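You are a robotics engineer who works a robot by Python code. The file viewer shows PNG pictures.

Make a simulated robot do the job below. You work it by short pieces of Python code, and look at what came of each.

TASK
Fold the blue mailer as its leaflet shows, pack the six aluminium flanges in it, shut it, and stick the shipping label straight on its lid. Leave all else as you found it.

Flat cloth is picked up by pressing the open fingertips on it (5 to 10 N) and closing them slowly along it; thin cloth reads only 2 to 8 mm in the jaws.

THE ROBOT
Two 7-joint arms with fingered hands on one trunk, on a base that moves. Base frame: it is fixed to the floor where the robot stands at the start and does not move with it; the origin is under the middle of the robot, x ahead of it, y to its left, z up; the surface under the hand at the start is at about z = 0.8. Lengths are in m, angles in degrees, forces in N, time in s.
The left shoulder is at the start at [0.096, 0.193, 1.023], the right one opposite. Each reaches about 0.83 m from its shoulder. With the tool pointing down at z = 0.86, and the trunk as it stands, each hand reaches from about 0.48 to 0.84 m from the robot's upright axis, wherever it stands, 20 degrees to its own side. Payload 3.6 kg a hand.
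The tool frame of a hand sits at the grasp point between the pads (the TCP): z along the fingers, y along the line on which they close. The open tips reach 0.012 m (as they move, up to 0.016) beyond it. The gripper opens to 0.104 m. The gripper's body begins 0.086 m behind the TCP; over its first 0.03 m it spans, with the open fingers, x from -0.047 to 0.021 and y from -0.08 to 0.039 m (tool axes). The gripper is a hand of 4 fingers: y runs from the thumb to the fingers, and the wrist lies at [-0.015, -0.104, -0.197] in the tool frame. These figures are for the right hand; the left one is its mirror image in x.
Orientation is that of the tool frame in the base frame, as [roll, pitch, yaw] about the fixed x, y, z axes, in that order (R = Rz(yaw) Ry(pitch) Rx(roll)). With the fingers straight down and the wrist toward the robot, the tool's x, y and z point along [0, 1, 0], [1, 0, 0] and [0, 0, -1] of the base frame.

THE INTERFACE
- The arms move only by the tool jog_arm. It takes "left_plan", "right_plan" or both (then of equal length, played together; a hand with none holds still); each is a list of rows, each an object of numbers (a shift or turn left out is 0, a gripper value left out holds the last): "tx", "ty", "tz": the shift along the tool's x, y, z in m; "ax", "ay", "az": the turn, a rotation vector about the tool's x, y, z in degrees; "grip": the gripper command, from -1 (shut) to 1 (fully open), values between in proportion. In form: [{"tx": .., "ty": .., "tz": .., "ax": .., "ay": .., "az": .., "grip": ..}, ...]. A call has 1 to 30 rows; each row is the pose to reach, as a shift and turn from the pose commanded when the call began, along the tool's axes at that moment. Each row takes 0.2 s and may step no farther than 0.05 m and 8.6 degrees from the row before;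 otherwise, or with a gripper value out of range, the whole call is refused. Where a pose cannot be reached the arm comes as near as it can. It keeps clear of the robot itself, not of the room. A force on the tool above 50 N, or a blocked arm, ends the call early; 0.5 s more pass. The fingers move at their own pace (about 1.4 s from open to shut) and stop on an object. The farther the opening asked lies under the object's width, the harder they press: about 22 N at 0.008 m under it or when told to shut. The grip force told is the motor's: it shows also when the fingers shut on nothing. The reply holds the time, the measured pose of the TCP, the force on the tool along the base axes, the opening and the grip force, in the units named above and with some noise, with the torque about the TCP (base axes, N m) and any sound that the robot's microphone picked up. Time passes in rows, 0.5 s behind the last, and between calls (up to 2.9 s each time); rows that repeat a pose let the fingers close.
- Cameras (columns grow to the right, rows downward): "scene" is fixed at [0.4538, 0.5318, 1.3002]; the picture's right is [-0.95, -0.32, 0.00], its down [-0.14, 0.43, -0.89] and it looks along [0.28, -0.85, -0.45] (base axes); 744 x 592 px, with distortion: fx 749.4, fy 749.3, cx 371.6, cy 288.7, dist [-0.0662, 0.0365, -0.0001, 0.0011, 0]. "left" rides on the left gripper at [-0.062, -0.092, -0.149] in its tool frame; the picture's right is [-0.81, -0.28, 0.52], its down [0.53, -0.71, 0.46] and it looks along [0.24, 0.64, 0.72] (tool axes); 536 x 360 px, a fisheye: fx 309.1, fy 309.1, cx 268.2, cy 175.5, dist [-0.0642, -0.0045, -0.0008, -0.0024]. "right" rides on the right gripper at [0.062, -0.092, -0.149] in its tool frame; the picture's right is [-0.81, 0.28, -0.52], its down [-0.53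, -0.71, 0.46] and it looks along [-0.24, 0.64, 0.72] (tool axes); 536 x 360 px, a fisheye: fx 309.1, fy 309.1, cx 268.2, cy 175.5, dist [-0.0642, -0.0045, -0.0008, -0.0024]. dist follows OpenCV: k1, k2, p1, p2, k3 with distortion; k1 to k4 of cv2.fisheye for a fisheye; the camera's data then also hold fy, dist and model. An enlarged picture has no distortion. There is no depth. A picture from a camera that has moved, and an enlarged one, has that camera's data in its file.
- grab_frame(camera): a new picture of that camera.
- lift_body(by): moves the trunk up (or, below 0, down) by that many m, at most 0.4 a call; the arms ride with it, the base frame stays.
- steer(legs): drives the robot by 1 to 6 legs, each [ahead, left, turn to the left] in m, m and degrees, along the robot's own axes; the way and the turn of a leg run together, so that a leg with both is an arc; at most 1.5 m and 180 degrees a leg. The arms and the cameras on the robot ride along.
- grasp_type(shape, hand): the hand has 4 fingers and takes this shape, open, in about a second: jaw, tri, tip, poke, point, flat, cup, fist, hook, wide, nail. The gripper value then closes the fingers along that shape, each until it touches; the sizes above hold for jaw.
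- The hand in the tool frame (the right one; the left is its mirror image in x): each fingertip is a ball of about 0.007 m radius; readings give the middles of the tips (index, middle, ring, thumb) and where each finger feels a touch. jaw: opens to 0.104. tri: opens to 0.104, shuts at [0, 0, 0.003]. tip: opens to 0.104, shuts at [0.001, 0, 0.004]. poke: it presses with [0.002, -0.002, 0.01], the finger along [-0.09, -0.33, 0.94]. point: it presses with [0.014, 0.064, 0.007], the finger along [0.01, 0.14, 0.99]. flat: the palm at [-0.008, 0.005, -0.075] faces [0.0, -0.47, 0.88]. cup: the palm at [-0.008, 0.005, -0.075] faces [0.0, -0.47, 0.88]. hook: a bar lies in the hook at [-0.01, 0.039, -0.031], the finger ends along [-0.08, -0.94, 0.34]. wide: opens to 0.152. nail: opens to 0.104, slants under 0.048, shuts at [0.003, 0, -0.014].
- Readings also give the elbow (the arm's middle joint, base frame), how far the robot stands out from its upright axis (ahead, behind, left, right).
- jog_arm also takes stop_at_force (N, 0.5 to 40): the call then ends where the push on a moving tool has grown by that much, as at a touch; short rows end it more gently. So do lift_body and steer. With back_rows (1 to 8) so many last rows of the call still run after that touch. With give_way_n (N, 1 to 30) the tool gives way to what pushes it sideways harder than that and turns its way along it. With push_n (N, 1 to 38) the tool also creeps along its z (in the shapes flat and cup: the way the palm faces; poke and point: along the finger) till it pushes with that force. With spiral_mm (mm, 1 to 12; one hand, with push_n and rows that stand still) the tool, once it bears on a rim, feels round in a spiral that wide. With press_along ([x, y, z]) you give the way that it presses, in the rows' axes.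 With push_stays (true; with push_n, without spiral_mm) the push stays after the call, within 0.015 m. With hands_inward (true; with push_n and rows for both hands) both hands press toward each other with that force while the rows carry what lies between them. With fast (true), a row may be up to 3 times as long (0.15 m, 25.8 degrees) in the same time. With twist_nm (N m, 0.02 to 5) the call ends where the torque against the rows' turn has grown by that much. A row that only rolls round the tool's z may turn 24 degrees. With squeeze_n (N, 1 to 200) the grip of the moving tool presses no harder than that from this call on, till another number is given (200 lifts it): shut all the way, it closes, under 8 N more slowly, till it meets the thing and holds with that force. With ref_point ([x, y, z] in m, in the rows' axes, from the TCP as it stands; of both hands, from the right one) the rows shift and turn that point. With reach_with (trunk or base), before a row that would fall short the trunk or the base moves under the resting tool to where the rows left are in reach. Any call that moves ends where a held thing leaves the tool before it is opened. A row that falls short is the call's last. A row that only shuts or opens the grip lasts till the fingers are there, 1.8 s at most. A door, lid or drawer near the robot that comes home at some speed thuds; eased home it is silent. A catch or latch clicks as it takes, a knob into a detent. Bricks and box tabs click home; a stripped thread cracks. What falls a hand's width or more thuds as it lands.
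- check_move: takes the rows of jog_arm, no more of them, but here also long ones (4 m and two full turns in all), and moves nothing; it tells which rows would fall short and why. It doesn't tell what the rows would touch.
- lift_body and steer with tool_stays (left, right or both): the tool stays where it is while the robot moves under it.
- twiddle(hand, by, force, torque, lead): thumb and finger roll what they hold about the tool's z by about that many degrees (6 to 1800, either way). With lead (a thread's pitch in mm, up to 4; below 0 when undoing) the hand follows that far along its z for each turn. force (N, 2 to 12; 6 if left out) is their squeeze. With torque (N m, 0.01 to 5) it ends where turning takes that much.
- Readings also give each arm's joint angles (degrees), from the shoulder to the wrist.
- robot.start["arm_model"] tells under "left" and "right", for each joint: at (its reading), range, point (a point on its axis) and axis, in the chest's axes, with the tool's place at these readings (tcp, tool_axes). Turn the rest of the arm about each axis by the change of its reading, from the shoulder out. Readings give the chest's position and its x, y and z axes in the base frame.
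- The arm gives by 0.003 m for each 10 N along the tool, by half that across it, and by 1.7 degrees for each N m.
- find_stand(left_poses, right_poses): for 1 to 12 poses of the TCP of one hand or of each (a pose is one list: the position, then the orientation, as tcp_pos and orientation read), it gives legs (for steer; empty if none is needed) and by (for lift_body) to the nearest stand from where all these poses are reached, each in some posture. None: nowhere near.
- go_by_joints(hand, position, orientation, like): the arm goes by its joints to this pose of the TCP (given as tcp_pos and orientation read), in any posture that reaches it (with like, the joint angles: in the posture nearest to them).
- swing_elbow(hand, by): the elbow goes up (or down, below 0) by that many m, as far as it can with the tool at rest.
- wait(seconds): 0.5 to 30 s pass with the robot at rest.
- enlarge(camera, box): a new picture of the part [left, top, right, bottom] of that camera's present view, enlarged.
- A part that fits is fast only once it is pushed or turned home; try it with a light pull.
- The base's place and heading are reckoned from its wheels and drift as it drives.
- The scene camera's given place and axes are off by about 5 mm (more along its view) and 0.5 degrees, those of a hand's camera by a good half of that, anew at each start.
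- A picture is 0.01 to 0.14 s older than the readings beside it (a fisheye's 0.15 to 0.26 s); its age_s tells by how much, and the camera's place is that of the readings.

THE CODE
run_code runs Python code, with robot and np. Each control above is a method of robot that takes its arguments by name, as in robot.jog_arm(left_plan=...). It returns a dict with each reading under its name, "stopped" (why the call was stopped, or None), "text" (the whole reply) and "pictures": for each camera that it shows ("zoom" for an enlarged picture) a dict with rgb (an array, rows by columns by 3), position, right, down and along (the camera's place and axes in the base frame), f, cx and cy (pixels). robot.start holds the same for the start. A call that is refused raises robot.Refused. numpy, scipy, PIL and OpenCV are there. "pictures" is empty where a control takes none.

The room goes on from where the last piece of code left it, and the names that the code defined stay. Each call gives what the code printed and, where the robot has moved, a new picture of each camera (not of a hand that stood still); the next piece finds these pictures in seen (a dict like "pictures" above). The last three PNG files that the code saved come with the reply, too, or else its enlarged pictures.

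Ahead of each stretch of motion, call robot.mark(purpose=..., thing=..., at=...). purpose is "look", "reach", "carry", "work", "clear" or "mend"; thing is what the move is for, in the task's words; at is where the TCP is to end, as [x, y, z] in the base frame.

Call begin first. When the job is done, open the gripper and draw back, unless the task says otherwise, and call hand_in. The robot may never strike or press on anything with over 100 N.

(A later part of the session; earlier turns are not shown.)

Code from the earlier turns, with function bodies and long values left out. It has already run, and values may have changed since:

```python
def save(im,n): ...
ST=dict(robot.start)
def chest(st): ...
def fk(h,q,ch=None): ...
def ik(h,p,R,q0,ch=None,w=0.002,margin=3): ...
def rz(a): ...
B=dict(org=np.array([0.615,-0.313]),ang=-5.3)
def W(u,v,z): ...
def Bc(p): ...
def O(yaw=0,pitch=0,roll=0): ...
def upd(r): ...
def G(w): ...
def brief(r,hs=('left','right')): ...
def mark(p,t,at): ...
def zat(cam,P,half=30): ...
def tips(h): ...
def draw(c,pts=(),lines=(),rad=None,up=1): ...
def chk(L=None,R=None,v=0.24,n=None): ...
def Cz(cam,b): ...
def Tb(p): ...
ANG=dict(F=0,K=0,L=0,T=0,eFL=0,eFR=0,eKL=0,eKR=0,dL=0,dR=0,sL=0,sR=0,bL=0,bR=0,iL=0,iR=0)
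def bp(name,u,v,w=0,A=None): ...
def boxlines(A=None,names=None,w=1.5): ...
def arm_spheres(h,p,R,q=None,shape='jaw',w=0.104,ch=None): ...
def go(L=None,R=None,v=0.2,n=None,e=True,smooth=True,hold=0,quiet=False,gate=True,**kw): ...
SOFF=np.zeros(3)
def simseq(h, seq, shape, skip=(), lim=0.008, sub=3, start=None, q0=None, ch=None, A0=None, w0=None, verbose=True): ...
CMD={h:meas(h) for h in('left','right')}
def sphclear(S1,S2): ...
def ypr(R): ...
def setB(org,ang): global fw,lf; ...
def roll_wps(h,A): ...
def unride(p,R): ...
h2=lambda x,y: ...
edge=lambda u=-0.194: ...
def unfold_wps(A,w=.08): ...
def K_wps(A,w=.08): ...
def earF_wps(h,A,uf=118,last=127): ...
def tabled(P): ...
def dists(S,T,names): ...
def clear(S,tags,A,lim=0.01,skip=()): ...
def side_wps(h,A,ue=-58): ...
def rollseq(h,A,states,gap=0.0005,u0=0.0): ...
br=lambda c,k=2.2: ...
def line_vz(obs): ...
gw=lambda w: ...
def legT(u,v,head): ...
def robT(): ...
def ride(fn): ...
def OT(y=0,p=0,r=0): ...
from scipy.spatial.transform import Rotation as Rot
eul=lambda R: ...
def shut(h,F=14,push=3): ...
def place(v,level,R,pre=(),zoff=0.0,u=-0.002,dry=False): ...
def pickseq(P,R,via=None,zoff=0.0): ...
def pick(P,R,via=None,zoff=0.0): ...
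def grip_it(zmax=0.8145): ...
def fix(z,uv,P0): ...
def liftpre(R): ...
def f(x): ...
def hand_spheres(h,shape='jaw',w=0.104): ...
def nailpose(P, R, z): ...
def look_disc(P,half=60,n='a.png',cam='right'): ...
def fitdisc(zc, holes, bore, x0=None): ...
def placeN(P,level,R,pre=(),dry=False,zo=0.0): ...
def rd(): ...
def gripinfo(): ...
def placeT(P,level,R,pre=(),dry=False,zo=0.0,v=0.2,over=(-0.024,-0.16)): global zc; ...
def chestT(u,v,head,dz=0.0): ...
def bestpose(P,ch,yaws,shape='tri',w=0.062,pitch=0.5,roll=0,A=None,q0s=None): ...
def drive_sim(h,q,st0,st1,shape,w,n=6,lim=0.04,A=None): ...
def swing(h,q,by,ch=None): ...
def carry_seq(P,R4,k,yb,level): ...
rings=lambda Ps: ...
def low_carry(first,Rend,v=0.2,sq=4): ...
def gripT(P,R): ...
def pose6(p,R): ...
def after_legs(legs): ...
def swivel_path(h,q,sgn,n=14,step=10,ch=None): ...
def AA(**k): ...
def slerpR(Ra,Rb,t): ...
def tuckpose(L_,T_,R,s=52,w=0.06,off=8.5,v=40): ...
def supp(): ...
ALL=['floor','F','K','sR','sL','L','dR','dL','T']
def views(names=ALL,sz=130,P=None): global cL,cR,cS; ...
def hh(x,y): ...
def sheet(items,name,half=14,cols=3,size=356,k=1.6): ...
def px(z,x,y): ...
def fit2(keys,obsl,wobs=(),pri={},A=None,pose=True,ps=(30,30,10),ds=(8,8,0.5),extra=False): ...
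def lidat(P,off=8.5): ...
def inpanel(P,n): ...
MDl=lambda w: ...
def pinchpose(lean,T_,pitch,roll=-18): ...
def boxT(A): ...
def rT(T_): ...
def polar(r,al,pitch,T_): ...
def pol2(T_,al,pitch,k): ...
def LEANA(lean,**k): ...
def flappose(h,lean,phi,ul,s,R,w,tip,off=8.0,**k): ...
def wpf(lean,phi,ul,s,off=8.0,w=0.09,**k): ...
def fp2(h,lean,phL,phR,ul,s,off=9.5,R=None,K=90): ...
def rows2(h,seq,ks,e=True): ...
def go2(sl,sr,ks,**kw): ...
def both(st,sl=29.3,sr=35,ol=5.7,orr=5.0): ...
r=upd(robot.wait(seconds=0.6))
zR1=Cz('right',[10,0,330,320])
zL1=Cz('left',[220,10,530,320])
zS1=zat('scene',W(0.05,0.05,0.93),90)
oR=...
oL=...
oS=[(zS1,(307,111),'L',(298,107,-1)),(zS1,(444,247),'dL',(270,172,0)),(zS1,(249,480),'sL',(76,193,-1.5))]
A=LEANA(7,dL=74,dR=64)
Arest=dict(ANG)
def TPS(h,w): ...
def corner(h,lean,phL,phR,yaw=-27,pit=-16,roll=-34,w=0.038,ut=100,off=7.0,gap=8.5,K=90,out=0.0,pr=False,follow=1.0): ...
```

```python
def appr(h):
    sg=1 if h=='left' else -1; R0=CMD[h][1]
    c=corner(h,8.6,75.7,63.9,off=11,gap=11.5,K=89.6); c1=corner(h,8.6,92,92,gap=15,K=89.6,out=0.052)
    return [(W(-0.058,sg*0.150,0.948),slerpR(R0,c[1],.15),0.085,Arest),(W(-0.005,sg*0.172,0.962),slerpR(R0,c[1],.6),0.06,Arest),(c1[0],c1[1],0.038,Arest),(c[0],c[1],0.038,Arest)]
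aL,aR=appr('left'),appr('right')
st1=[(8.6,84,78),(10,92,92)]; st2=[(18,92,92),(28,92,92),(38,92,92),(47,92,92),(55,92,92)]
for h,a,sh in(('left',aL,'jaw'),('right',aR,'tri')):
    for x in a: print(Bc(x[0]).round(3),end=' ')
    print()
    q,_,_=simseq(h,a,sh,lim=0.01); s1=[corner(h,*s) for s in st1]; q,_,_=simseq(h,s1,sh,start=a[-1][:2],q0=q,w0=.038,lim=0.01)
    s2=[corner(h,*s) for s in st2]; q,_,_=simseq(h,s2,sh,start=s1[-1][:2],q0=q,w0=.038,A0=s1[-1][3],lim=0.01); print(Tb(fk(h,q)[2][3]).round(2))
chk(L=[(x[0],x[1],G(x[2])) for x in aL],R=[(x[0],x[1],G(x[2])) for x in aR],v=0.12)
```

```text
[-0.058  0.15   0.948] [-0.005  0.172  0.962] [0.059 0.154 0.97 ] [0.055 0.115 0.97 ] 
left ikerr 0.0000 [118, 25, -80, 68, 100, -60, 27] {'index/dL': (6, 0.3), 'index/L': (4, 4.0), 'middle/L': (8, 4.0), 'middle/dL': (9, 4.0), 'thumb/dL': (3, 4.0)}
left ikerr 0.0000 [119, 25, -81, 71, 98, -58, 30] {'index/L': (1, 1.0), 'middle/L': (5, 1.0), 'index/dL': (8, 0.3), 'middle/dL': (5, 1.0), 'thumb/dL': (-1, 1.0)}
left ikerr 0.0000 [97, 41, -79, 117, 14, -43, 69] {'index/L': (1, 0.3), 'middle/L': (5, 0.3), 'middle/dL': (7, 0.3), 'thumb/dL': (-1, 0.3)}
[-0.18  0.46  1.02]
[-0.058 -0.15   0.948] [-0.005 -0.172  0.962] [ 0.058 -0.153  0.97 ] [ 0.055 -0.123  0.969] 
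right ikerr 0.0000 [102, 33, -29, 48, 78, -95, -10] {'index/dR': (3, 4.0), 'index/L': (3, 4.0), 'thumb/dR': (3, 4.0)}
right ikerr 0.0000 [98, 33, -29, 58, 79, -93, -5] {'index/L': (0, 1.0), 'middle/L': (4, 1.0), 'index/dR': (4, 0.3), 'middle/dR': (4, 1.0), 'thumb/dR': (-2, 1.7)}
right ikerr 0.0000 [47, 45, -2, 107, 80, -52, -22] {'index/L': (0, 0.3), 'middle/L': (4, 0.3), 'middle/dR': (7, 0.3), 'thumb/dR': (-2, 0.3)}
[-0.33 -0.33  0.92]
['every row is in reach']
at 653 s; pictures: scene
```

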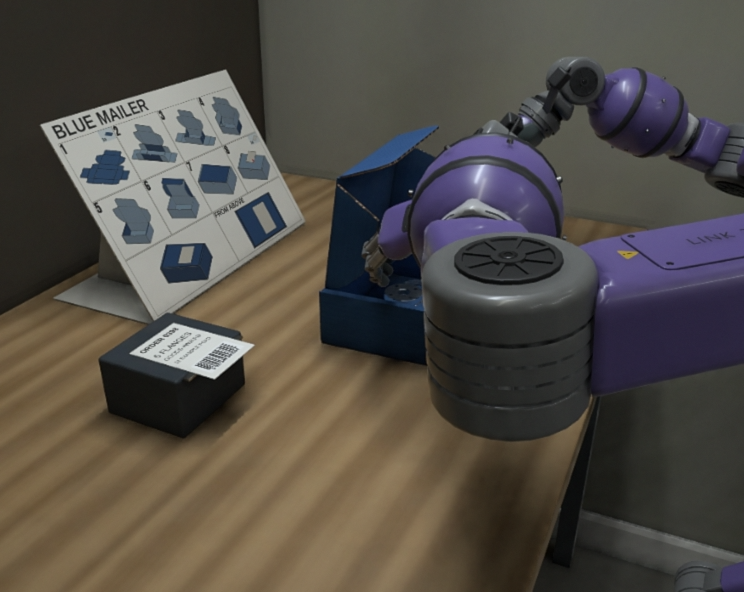

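```python
mark('mend','lid and dust flaps of the blue mailer',aR[-1][0])
r=go(L=[(x[0],x[1],G(x[2])) for x in aL],R=[(x[0],x[1],G(x[2])) for x in aR],v=0.13,hold=1)
views()
print(ST['left_fingertips'],ST['right_fingertips'])
for h,pn in(('left','dL'),('right','dR')): print('thumb',inpanel(tips(h)[3],pn),'index',inpanel(tips(h)[0],'L'),'middle',inpanel(tips(h)[1],'L'))
```

```text
L uvz [ 55.1 115.6 970.3] ypr [-26.   -8.4 -29.9] F [ 0.3 -0.4  0.6] w 0.038 gf 0.0 q [119, 25, -83, 68, 101, -59, 26] elb [-0.2   0.43  1.13]
R uvz [  55.1 -122.6  970.7] ypr [26.4 -8.3 29.9] F [-0.1 -0.3 -0.2] w 0.0392 gf 0.1 q [102, 32, -30, 47, 78, -94, -11] elb [-0.24 -0.22  1.07]
  t | 655.8 | left joints allow a turn about the tool's z of: [50.0, -80.0] | right joints allow a turn about the tool's z of: [100.0, -20.0]
[[-0.005, 0.0261, 0.0036], [0.01, 0.0259, 0.0033], [0.0268, 0.027, -0.0006], [0.0005, -0.0271, 0.003]] [[0.0088, 0.026, 0.0035], [-0.009, 0.0252, 0.004], [-0.0243, -0.0071, -0.055], [-0.0001, -0.0267, 0.003]]
thumb [251.2 141.7 -12.2] index [238.9  98.8 -12.5] middle [231.2 111.2 -16. ]
thumb [ 251.7 -146.   -10.8] index [ 241.5 -102.7  -11.5] middle [ 231.8 -117.3  -14.9]
at 656 s; pictures: scene, right, left, a.png, b.png, c.png
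```

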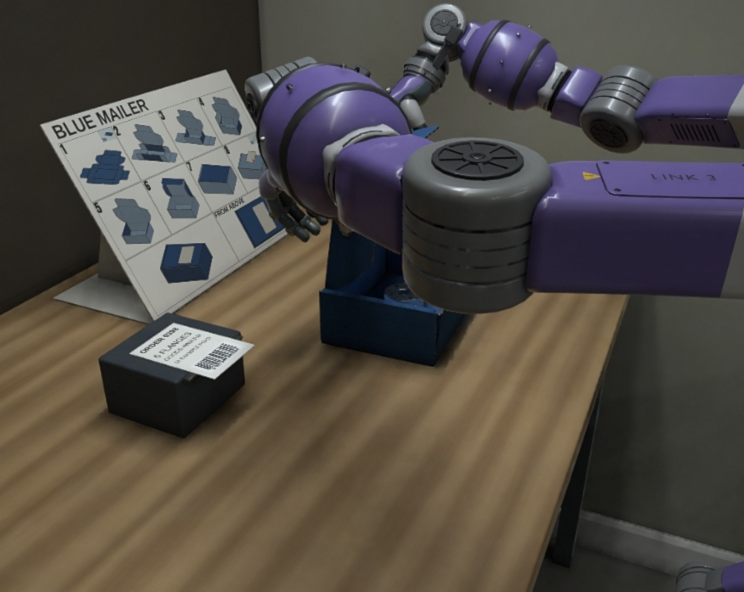

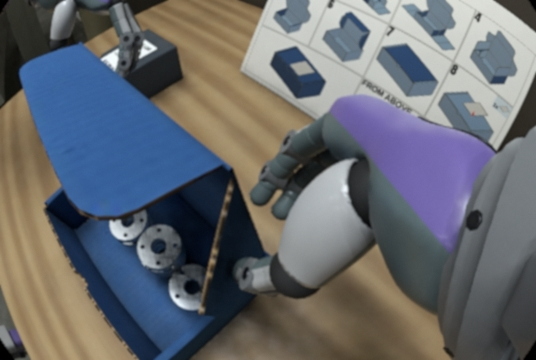

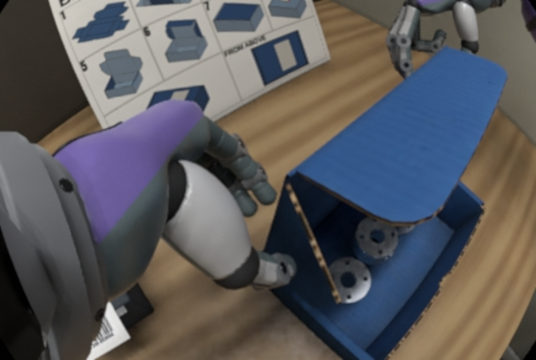

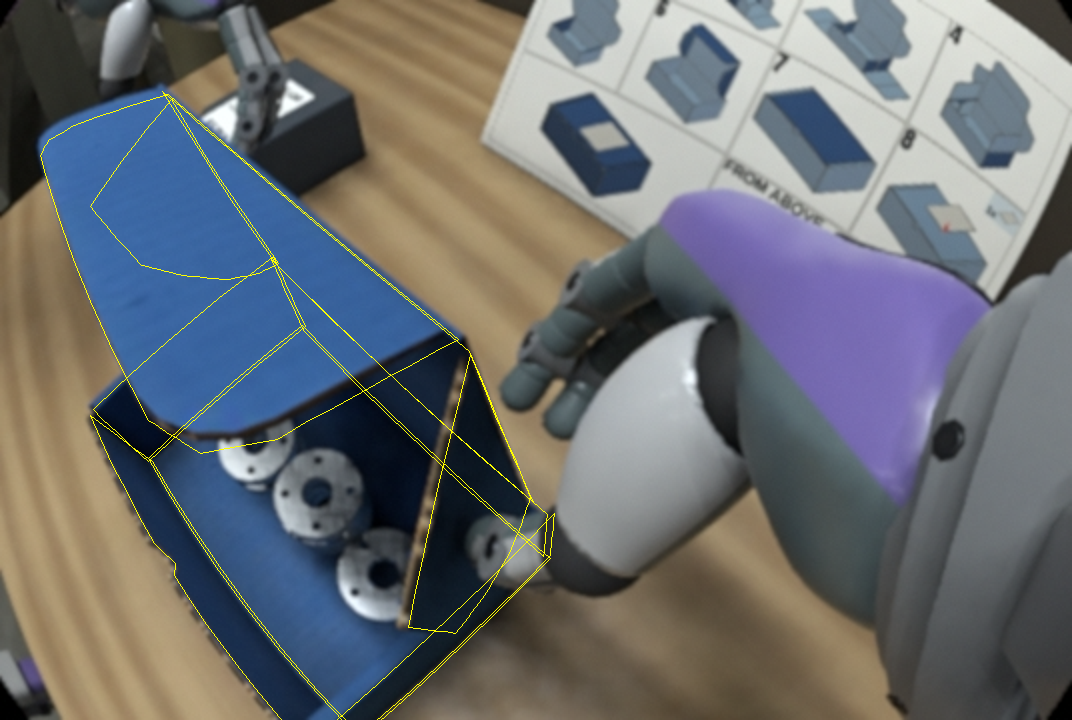

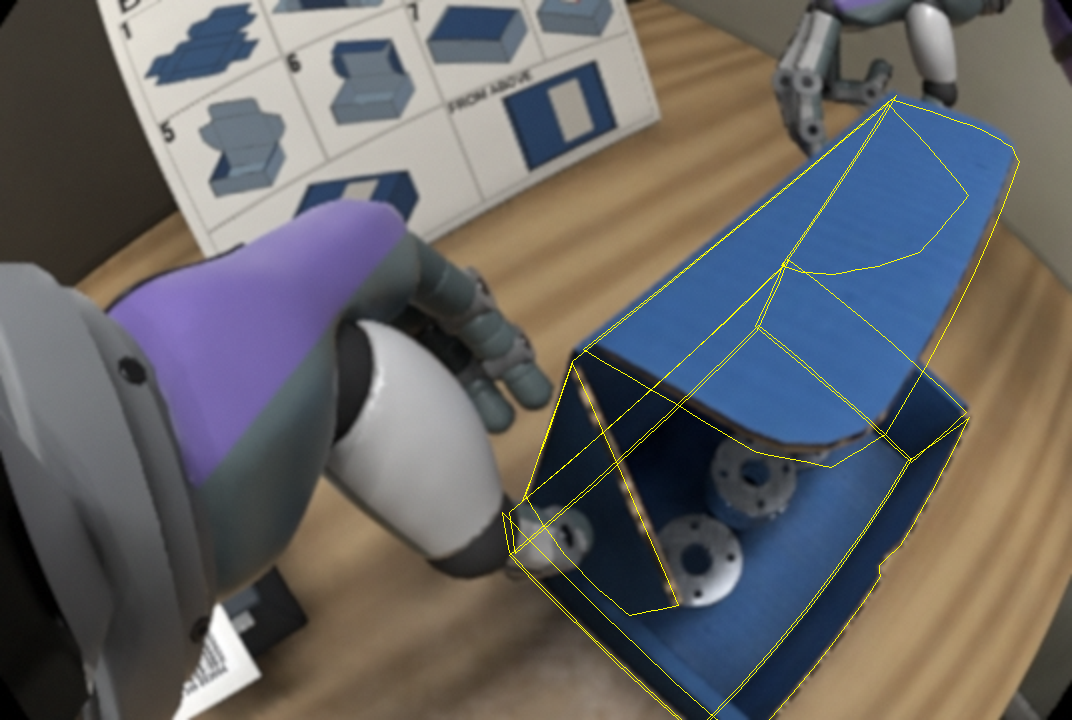

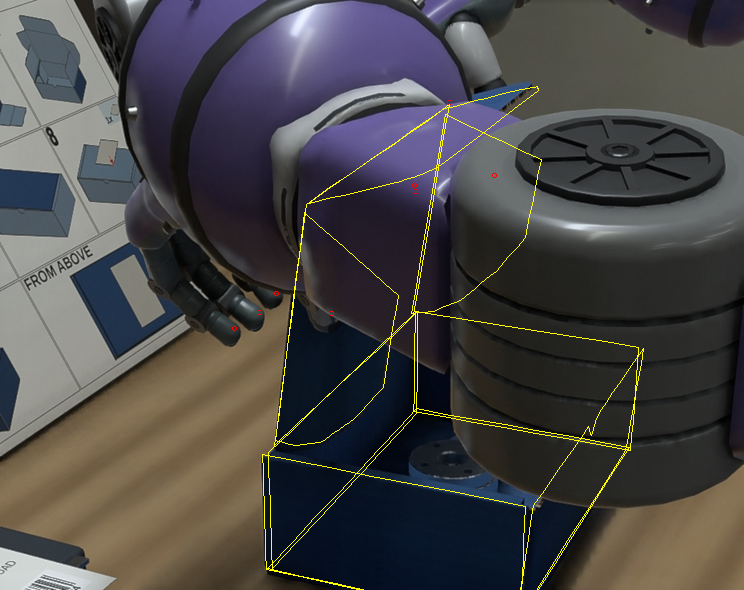

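```python
def TPS(h,w):
    if h=='left': return np.array([-0.005,w/2+0.007,0.0036]),np.array([0.0003,-(w/2+0.008),0.003])
    return np.array([0.0088,w/2+0.007,0.0035]),np.array([0.0,-(w/2+0.0077),0.003])
st1=[(9,82,74),(10,87,84),(14,90,90)]
sl=[corner('left',*s,off=7.5,gap=9,K=89.6) for s in st1]; sr=[corner('right',*s,off=7.5,gap=9,K=89.6) for s in st1]
mark('work','lid and dust flaps of the blue mailer',sr[-1][0])
r=go2(sl+sl[-1:],sr+sr[-1:],[2,2,2,1])
ANG.update(sr[-1][3]); views()
for h,pn in(('left','dL'),('right','dR')): print('thumb',inpanel(tips(h)[3],pn),'index',inpanel(tips(h)[0],'L'),'middle',inpanel(tips(h)[1],'L'))
```

```text
L uvz [ 41.4 104.  969.7] ypr [-25.8  -3.4 -27.7] F [ 0.9  1.2 -0.9] w 0.0364 gf 0.0 q [119, 28, -84, 78, 94, -52, 33] elb [-0.2   0.44  1.12]
R uvz [  44.2 -104.6  969. ] ypr [26.1 -3.7 27.7] F [-0.1 -2.1  0. ] w 0.039 gf 0.0 q [94, 36, -27, 64, 79, -90, -5] elb [-0.26 -0.24  1.04]
  t | 657.7 | left_touch: [-, -, -, [-0.0052, -0.0234, 0.0067]] | right_touch: [-, -, -, [0.005, -0.0238, 0.0047]] | left joints allow a turn about the tool's z of: [60.0, -100.0] | right joints allow a turn about the tool's z of: [120.0, -40.0]
thumb [254.1 141.7  -8.9] index [241.9  87.1  -8.4] middle [234.2  99.5 -11.9]
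thumb [ 253.  -138.8   -9.2] index [242.6 -84.6  -9.8] middle [232.9 -99.2 -13.1]
at 658 s; pictures: scene, right, left, a.png, b.png, c.png
```

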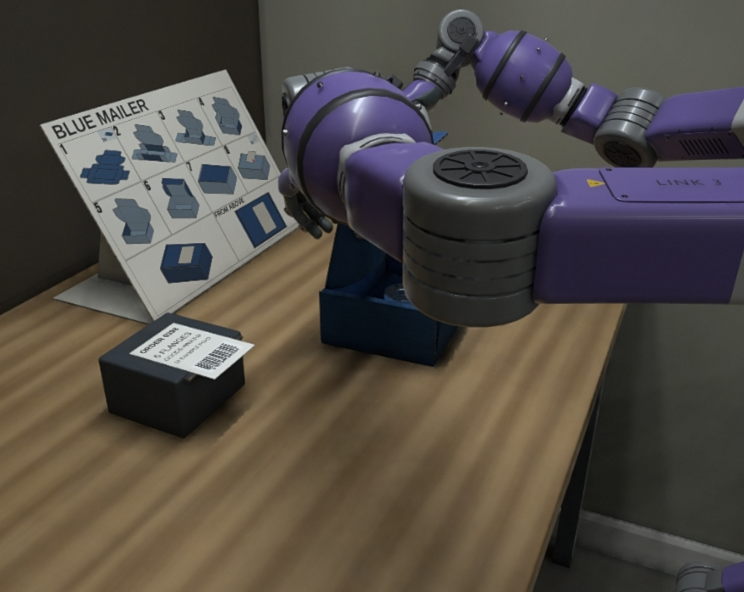

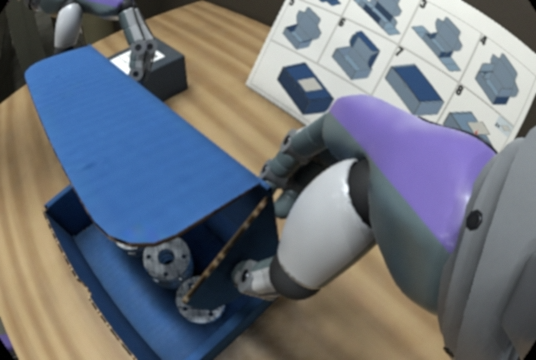

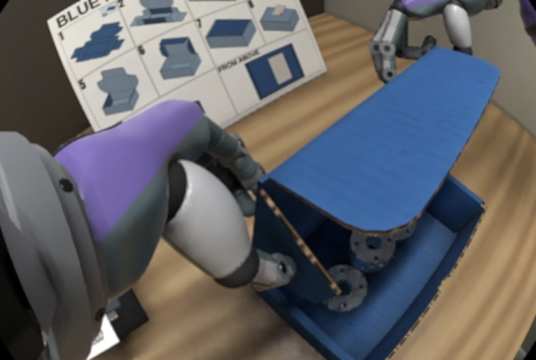

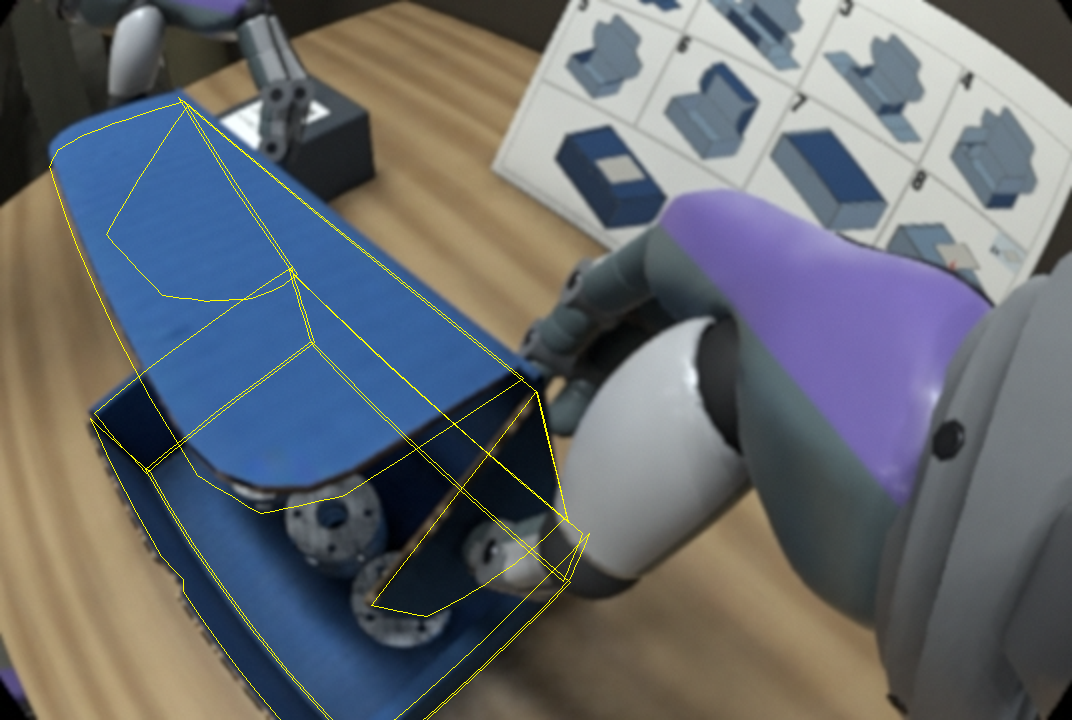

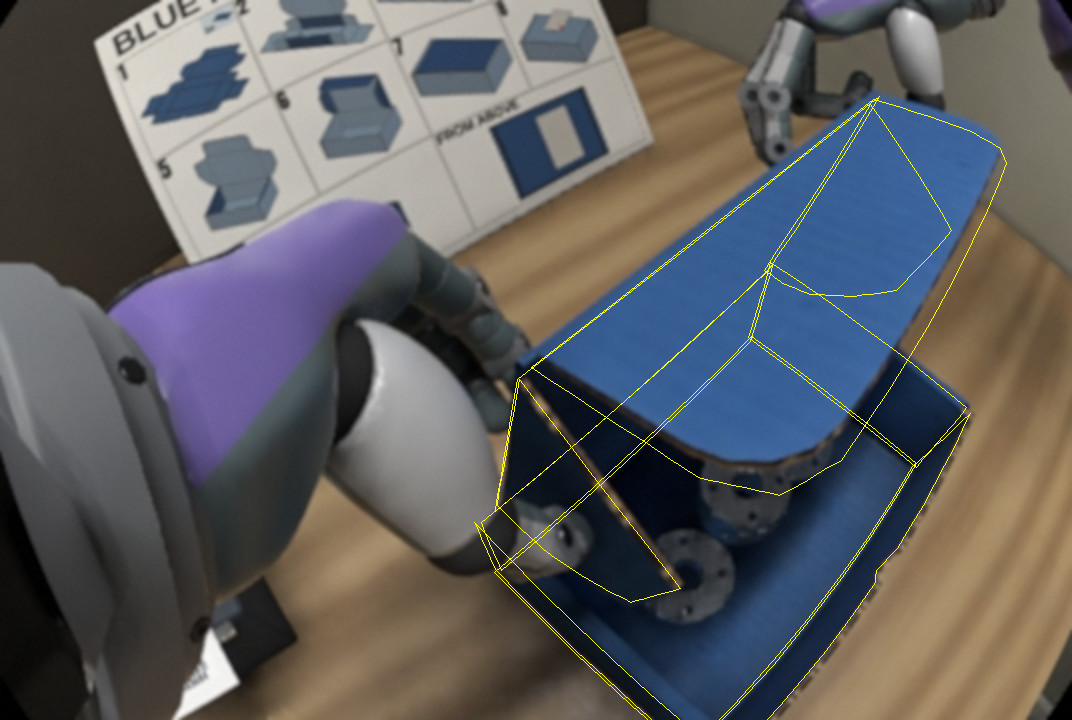

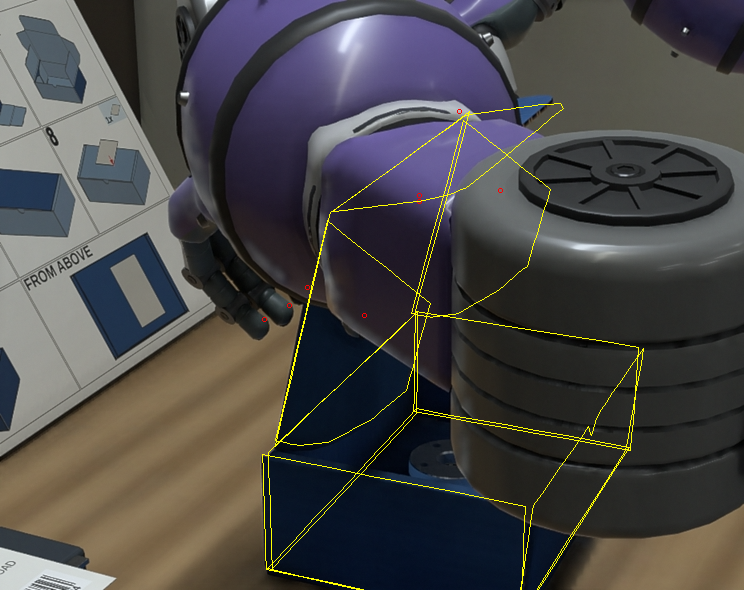

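```python
st1=[(20,91,91),(27,91,91),(33,91,91)]
sl=[corner('left',*s,off=7.5,gap=8.5,K=89.6) for s in st1]; sr=[corner('right',*s,off=7.5,gap=8.5,K=89.6) for s in st1]
mark('work','lid and dust flaps of the blue mailer',sr[-1][0])
r=go2(sl+sl[-1:],sr+sr[-1:],[2,2,2,1])
ANG.update(sr[-1][3]); ANG['T']=59; views()
for h,pn in(('left','dL'),('right','dR')): print('thumb',inpanel(tips(h)[3],pn),'index',inpanel(tips(h)[0],'L'),'middle',inpanel(tips(h)[1],'L'))
```

```text
L uvz [ 13.8 102.8 951.2] ypr [-26.7  13.6 -19.4] F [-0.4  0.8  0.6] w 0.0373 gf 0.0 q [118, 38, -91, 102, 61, -39, 57] elb [-0.23  0.49  1.12]
R uvz [  14.4 -103.7  952.3] ypr [26.7 13.5 19. ] F [ 0.5 -1.6  1.5] w 0.0363 gf 0.1 q [73, 46, -18, 91, 81, -72, -6] elb [-0.34 -0.27  0.98]
  t | 659.3 | left_touch: [-, -, -, [-0.0063, -0.0242, 0.006]] | right_touch: [-, -, -, [0.0052, -0.0238, 0.0057]] | left joints allow a turn about the tool's z of: [10.0, -160.0] | right joints allow a turn about the tool's z of: [180.0, -80.0]
thumb [251.8 141.5  -8.5] index [239.6  86.   -8.3] middle [231.8  98.3 -11.9]
thumb [ 251.3 -140.3   -8.3] index [241.8 -83.   -8.6] middle [232.6 -98.4 -11.8]
at 659 s; pictures: scene, right, left, a.png, b.png, c.png
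```

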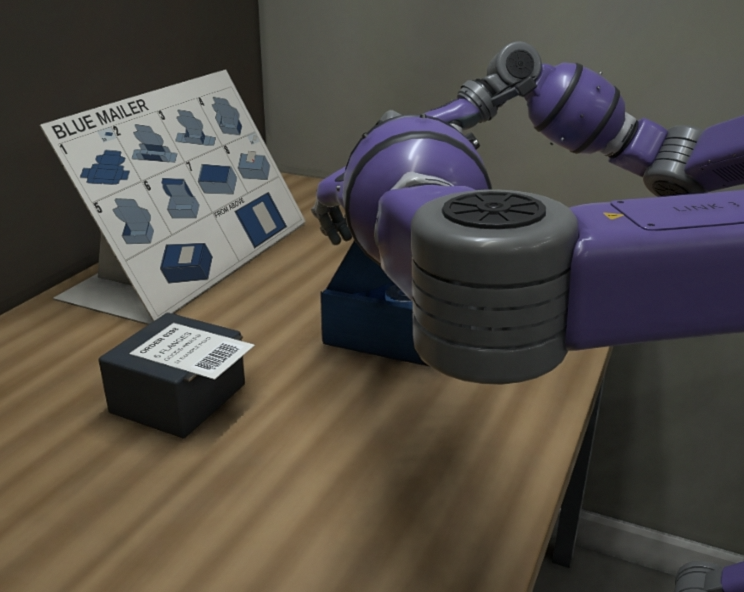

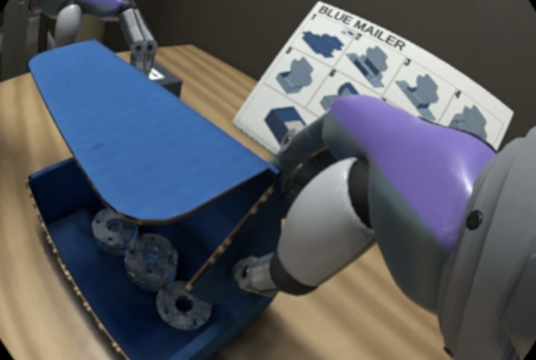

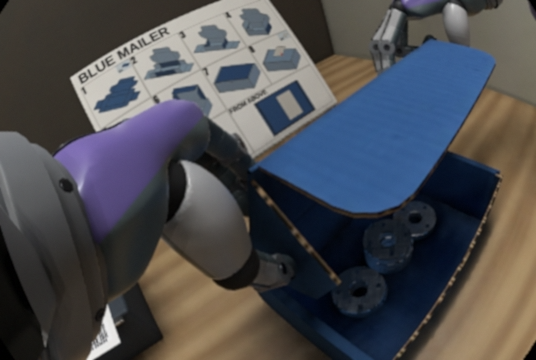

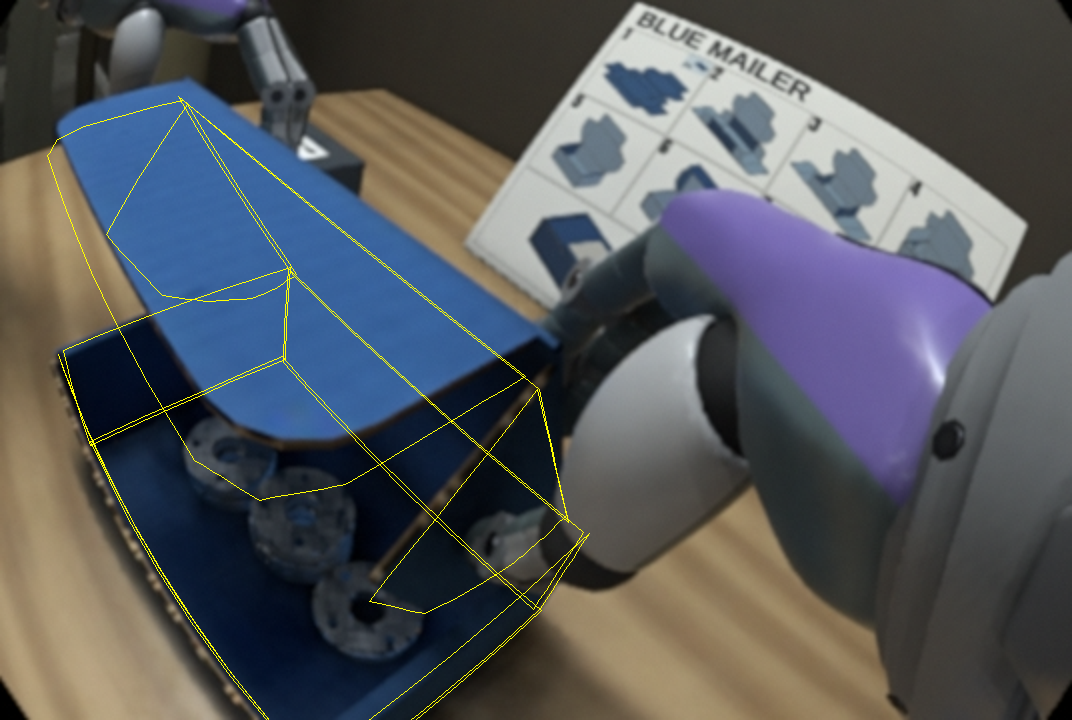

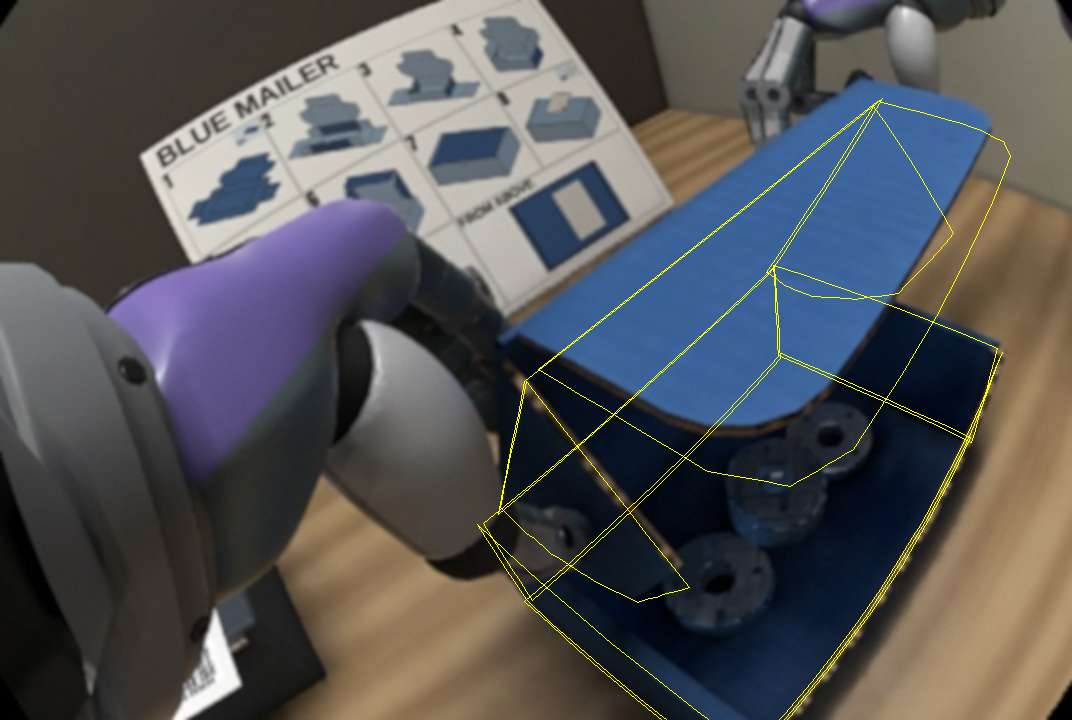

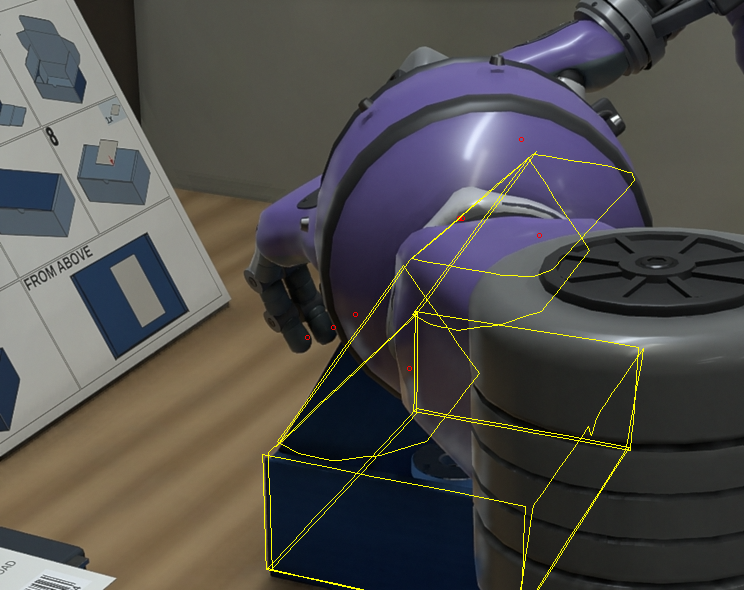

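```python
r=upd(robot.wait(seconds=0.5)); brief(r,['left','right']); print(ST['left_fingertips'],ST['right_fingertips'])
zR1=Cz('right',[10,20,340,359]); zL1=Cz('left',[200,20,530,359]); zS1=zat('scene',W(0.05,0.11,0.87),60)
save(draw(zR1,[],[],up=2),'a.png'); save(draw(zL1,[],[],up=2),'b.png'); save(br(zS1,2),'c.png')
```

```text
L uvz [ 14.  102.9 951.2] ypr [-26.7  13.7 -19.3] F [-0.2  1.6  0.1] w 0.0375 gf 0.0 q [118, 38, -91, 102, 61, -39, 57] elb [-0.22  0.49  1.11]
R uvz [  14.7 -103.7  952.1] ypr [26.6 13.5 19. ] F [ 1.5 -1.2  1. ] w 0.0398 gf 0.0 q [73, 46, -18, 91, 81, -72, -6] elb [-0.34 -0.27  0.98]
  t | 659.8 | left_mean force: [-0.05, 0.89, 0.72] | left_touch: [-, -, -, [-0.0053, -0.0241, 0.0064]] | right_mean force: [0.86, -1.84, 0.97] | right_touch: [-, -, -, [0.005, -0.024, 0.0052]]
[[-0.005, 0.0261, 0.0036], [0.01, 0.0259, 0.0033], [0.0268, 0.027, -0.0006], [0.0005, -0.0271, 0.003]] [[0.0091, 0.0267, 0.0042], [-0.009, 0.0252, 0.004], [-0.0243, -0.0071, -0.055], [0.0007, -0.027, 0.0032]]
at 660 s; pictures: scene, right, a.png, b.png, c.png
```

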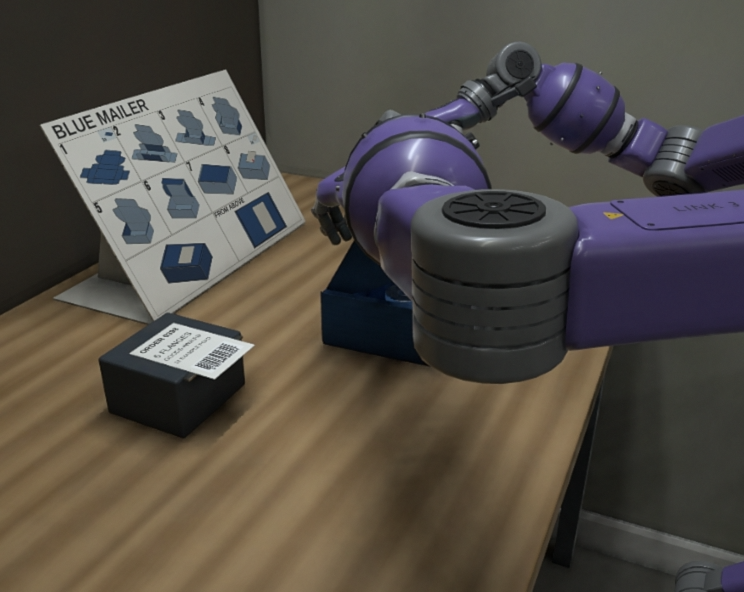

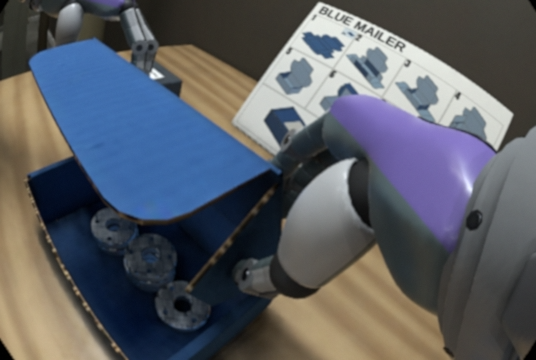

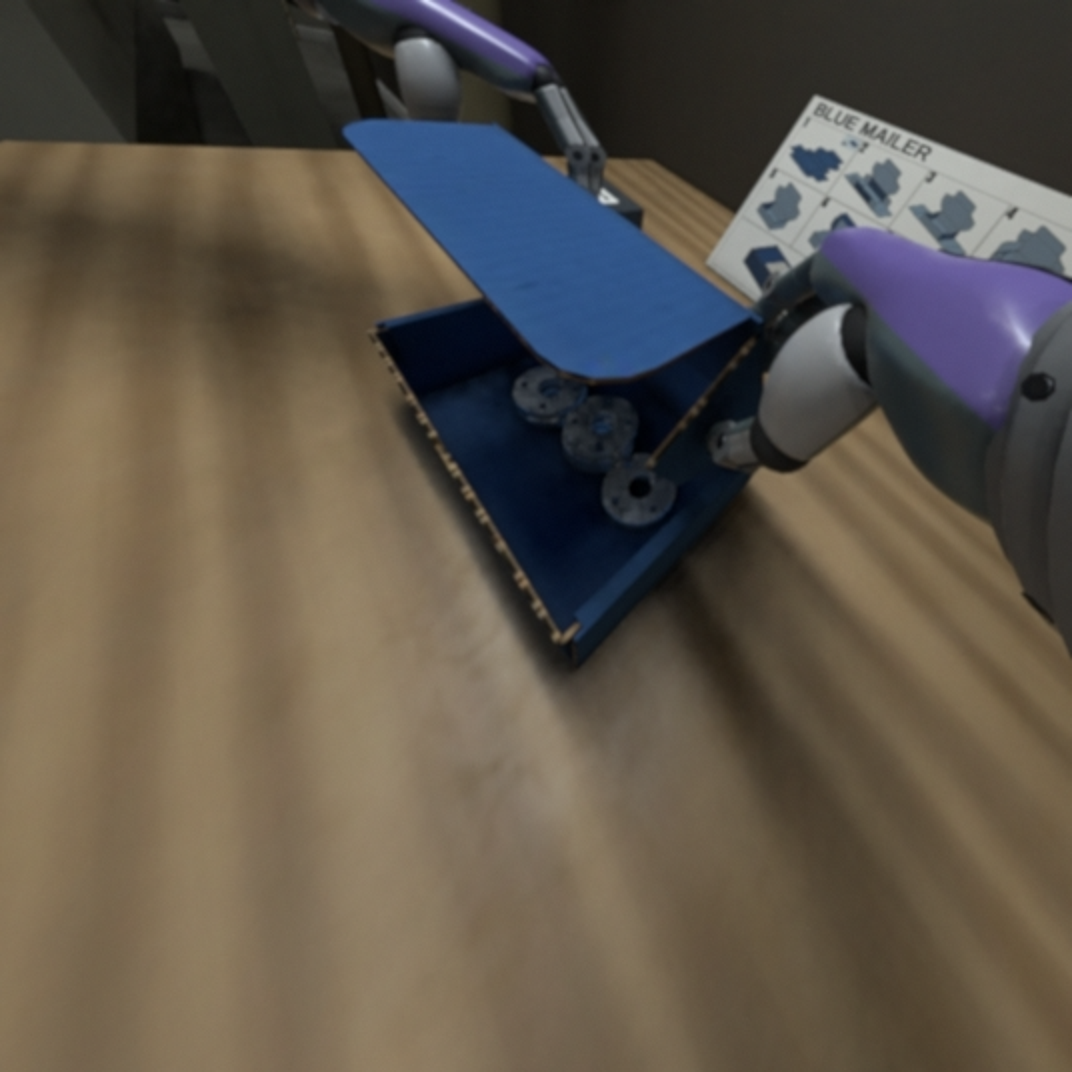

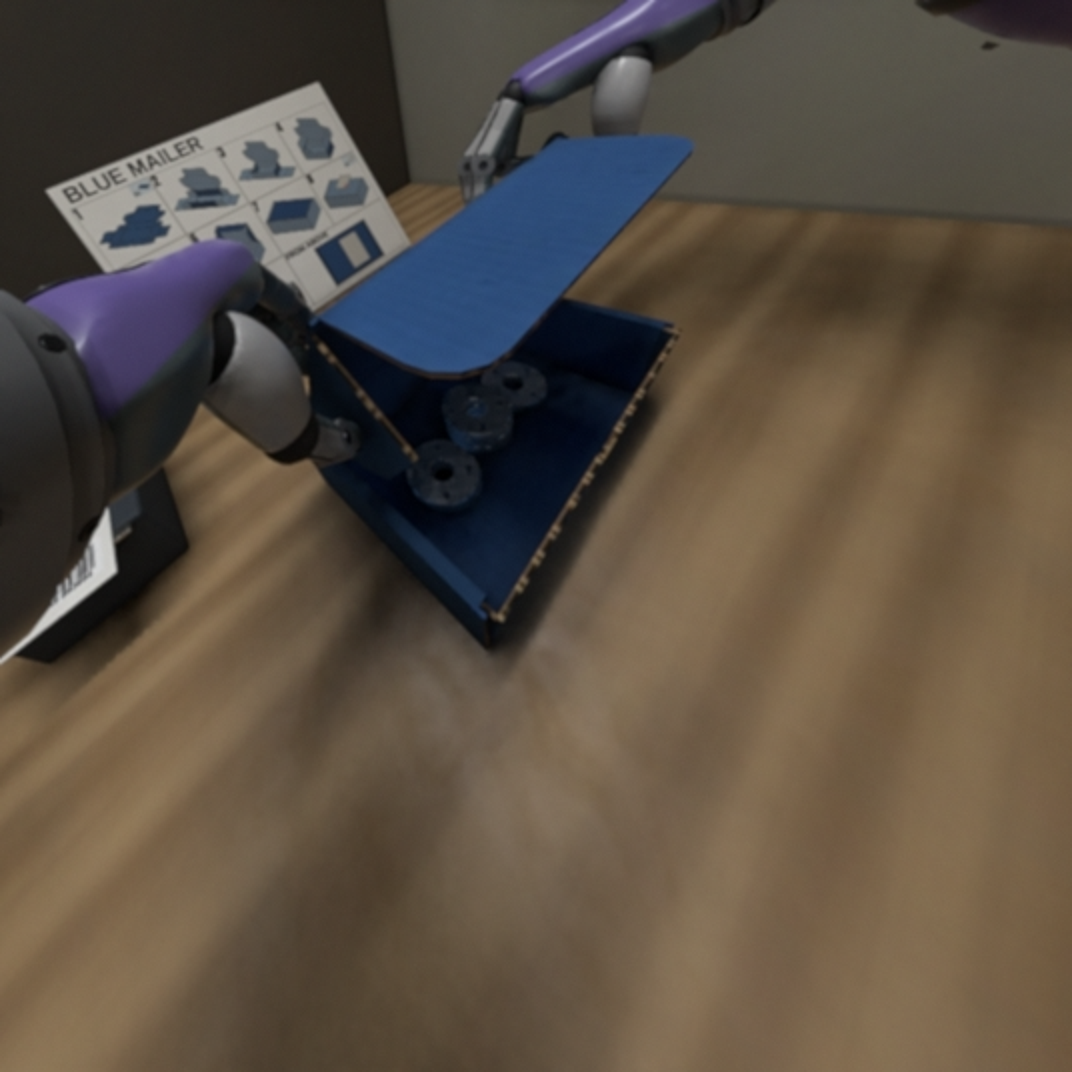

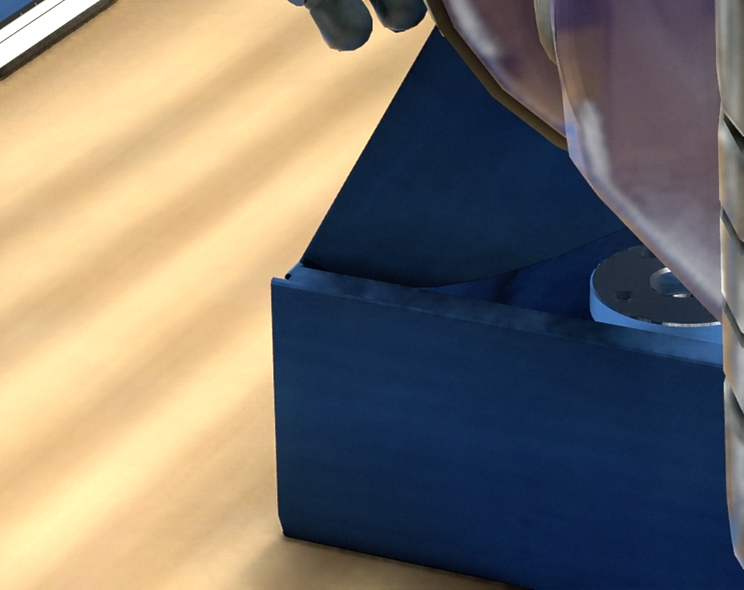

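```python
ch=chest(ST); qR=np.array(ST['right_joint angles'],float); qL=np.array(ST['left_joint angles'],float)
print('shoulders',Tb(fk('right',qR)[2][1]).round(3),Tb(fk('left',qL)[2][1]).round(3))
A55=AA(K=89,L=53,dL=88,dR=88,T=60)
for w,yaw,pit,rl,v in[(0.09,90,0,0,-0.01),(0.09,90,0,-15,-0.01),(0.09,80,0,-10,-0.01),(0.02,60,0,0,0.0),(0.0,45,0,0,0.0),(0.0,60,10,-10,0.0),(0.0,30,-10,0,0),(0.05,85,10,-15,0)]:
    R=O(yaw,pit,rl); ti,tt=TPS('right',w); tp=np.array([ti,tt,ti+[-.018,0,0]])@R.T; ub=tp@(rz(B['ang'])@[1,0,0]); p=W(0.076+0.0095-ub.min(),v,0.862-tp[ub.argmin(),2])
    q,e,ea=ik('right',p,R,np.array([100,30,-30,50,80,-90,-30.])); S,t=arm_spheres('right',p,R,q,'tri',w)
    print((w,yaw,pit,rl),'err %.3f'%e,q.round(0).astype(int).tolist(),(ub*1000).round(0),clear(S,t,A55,0.015))
```

```text
shoulders [-0.414 -0.114  1.127] [-0.413  0.271  1.127]
(0.09, 90, 0, 0) err 0.006 [111, 7, -38, 11, 76, -88, -93] [-9.  0.  9.] {'index/K': -1, 'thumb/K': 8, 'index/L': 1, 'thumb/L': 10}
(0.09, 90, 0, -15) err 0.000 [95, 21, -38, 52, 77, -82, -81] [-8.  1. 10.] {'index/K': -5, 'middle/K': 15, 'thumb/K': 3, 'index/L': -4, 'thumb/L': 5, 'fore/L': 11, 'fore/T': 14}
(0.09, 80, 0, -10) err 0.000 [95, 21, -39, 52, 75, -80, -69] [ 1. -9. 19.] {'index/K': 6, 'thumb/K': -3, 'index/L': 8, 'thumb/L': -2, 'fore/L': 10, 'fore/T': 12, 'fore/dR': 15}
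(0.02, 60, 0, 0) err 0.000 [95, 20, -39, 54, 71, -77, -45] [ 1. -9. 16.] {'index/K': 9, 'thumb/K': -1, 'index/L': 13, 'thumb/L': 0, 'fore/L': 7, 'fore/T': 8, 'fore/dR': 12}
(0.0, 45, 0, 0) err 0.000 [90, 23, -40, 67, 62, -73, -23] [-1. -5. 11.] {'index/K': 4, 'thumb/K': -2, 'index/L': 9, 'thumb/L': -1, 'fore/L': 7, 'fore/T': 8, 'fore/dR': 12}
(0.0, 60, 10, -10) err 0.000 [83, 27, -35, 74, 69, -66, -43] [-3. -3. 12.] {'index/K': -1, 'thumb/K': -6, 'index/L': 1, 'thumb/L': -5, 'cam/L': -4, 'cam/T': -4, 'fore/T': 8}
(0.0, 30, -10, 0) err 0.000 [95, 19, -45, 62, 52, -79, -5] [ 1. -7. 10.] {'index/K': 8, 'thumb/K': 0, 'thumb/L': 1, 'fore/L': 14, 'fore/T': 14}
(0.05, 85, 10, -15) err 0.000 [89, 22, -32, 56, 81, -77, -78] [-5. -2. 13.] {'index/K': -4, 'middle/K': 15, 'thumb/K': -6, 'index/L': -3, 'thumb/L': -5, 'cam/L': -4, 'fore/L': 3, 'cam/T': 2, 'fore/T': 5, 'cam/dR': -4, 'fore/dR': 8}
at 660 s; pictures: none, as the robot has not moved
```

```python
def backpose(v=-0.055,yaw=45,pit=0,rl=25,w=0.104,du=0.0,z=0.866,A=None):
    R=O(yaw,pit,rl); ti,tt=TPS('right',w); return (W(0.0855+du,v,z)-R@ti,R,w,A or A55)
def thumbT(lean,T,R,w=0.09,s=44,v=-5,off=8.5,K=89):
    A=AA(K=K,L=lean+90-K,T=T,dL=88,dR=88); return (bp('T',298+s,v,-off,A)-R@TPS('left',w)[1],R,w,A)
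for a in[(-0.055,45,0,25),(-0.055,48,5,20),(-0.045,55,0,20),(-0.065,40,5,25),(-0.055,50,0,10)]:
    x=backpose(*a); q,e,ea=ik('right',x[0],x[1],np.array([90,30,-30,60,80,-90,-20.])); S,t=arm_spheres('right',x[0],x[1],q,'tri',x[2])
    print(a,'err %.3f'%e,q.round(0).astype(int).tolist(),'thumb',Bc(x[0]+x[1]@TPS('right',.104)[1]).round(3),clear(S,t,A55,0.02))
    for o in[(-20,20,-10),(-30,25,0)]:
        res=[]
        for l,T in((52,60),(56,100),(66,101)):
            y=thumbT(l,T,O(*o)); ql,e,_=ik('left',y[0],y[1],qL); S2,t2=arm_spheres('left',y[0],y[1],ql,'jaw',y[2]); res.append(round(1000*sphclear(S,S2)))
            if a[1]==45: print('     L',o,(l,T),Bc(y[0]).round(3),ql.round(0).astype(int).tolist(),round(e,4),clear(S2,t2,y[3],0.015))
        print('   pair',o,res)
```

```text
(-0.055, 45, 0, 25) err 0.000 [95, 28, -29, 39, 81, -89, -41] thumb [ 0.007 -0.145  0.863] {'index/K': 0, 'middle/K': 13, 'curl/K': 8, 'index/L': 5, 'middle/L': 19, 'curl/L': 14, 'curl/eKR': 10, 'curl/dR': 15, 'thumb/sR': 18, 'curl/sR': 7, 'thumb/bR': 19, 'curl/bR': 9, 'curl/iR': 13}
     L (-20, 20, -10) (52, 60) [-0.038 -0.021  0.979] [120, 14, -89, 107, 34, -70, 87] 0.0 {'thumb/T': 1}
     L (-20, 20, -10) (56, 100) [-0.026 -0.021  0.943] [114, 14, -90, 104, 29, -67, 86] 0.0 {'thumb/T': 0}
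     L (-20, 20, -10) (66, 101) [-0.031 -0.021  0.916] [110, 14, -91, 105, 24, -67, 87] 0.0 {'thumb/F': 14, 'thumb/L': 13, 'thumb/T': 0}
   pair (-20, 20, -10) [92, 71, 71]
     L (-30, 25, 0) (52, 60) [-0.044 -0.029  0.983] [121, 13, -91, 109, 29, -70, 80] 0.0 {'thumb/T': 1}
     L (-30, 25, 0) (56, 100) [-0.031 -0.029  0.947] [115, 13, -92, 106, 23, -67, 79] 0.0 {'thumb/T': 0}
     L (-30, 25, 0) (66, 101) [-0.037 -0.029  0.92 ] [111, 13, -93, 106, 19, -67, 80] 0.0 {'thumb/F': 14, 'thumb/T': 0}
   pair (-30, 25, 0) [90, 75, 74]
(-0.055, 48, 5, 20) err 0.000 [91, 29, -27, 45, 83, -86, -45] thumb [ 0.013 -0.148  0.853] {'index/K': 0, 'middle/K': 14, 'curl/K': 8, 'index/L': 4, 'middle/L': 19, 'curl/L': 14, 'curl/eKR': 10, 'curl/dR': 15, 'curl/sR': 7, 'curl/bR': 9, 'curl/iR': 13}
   pair (-20, 20, -10) [88, 67, 66]
   pair (-30, 25, 0) [89, 69, 69]
(-0.045, 55, 0, 20) err 0.000 [103, 22, -33, 23, 79, -91, -57] thumb [ 0.024 -0.147  0.863] {'index/K': 0, 'middle/K': 15, 'curl/K': 12, 'index/L': 4, 'curl/L': 16, 'curl/eKR': 14, 'curl/dR': 17, 'thumb/sR': 20, 'curl/sR': 12, 'curl/bR': 14, 'curl/iR': 16}
   pair (-20, 20, -10) [74, 65, 65]
   pair (-30, 25, 0) [65, 63, 66]
(-0.065, 40, 5, 25) err 0.000 [86, 32, -25, 50, 84, -84, -36] thumb [ 0.    -0.147  0.852] {'index/K': 0, 'middle/K': 12, 'curl/K': 9, 'index/L': 4, 'middle/L': 18, 'curl/L': 17, 'curl/eKR': 10, 'curl/dR': 18, 'curl/sR': 7, 'curl/bR': 9, 'curl/iR': 14}
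   pair (-20, 20, -10) [96, 75, 73]
   pair (-30, 25, 0) [96, 76, 75]
(-0.055, 50, 0, 10) err 0.000 [90, 32, -31, 57, 77, -84, -41] thumb [ 0.016 -0.152  0.865] {'index/K': 0, 'middle/K': 15, 'curl/K': 16, 'index/L': 3, 'middle/L': 18, 'curl/L': 19, 'curl/eKR': 18, 'curl/dR': 19, 'curl/sR': 16, 'curl/bR': 17, 'curl/iR': 19}
   pair (-20, 20, -10) [70, 53, 57]
   pair (-30, 25, 0) [69, 54, 59]
at 660 s; pictures: none, as the robot has not moved
```

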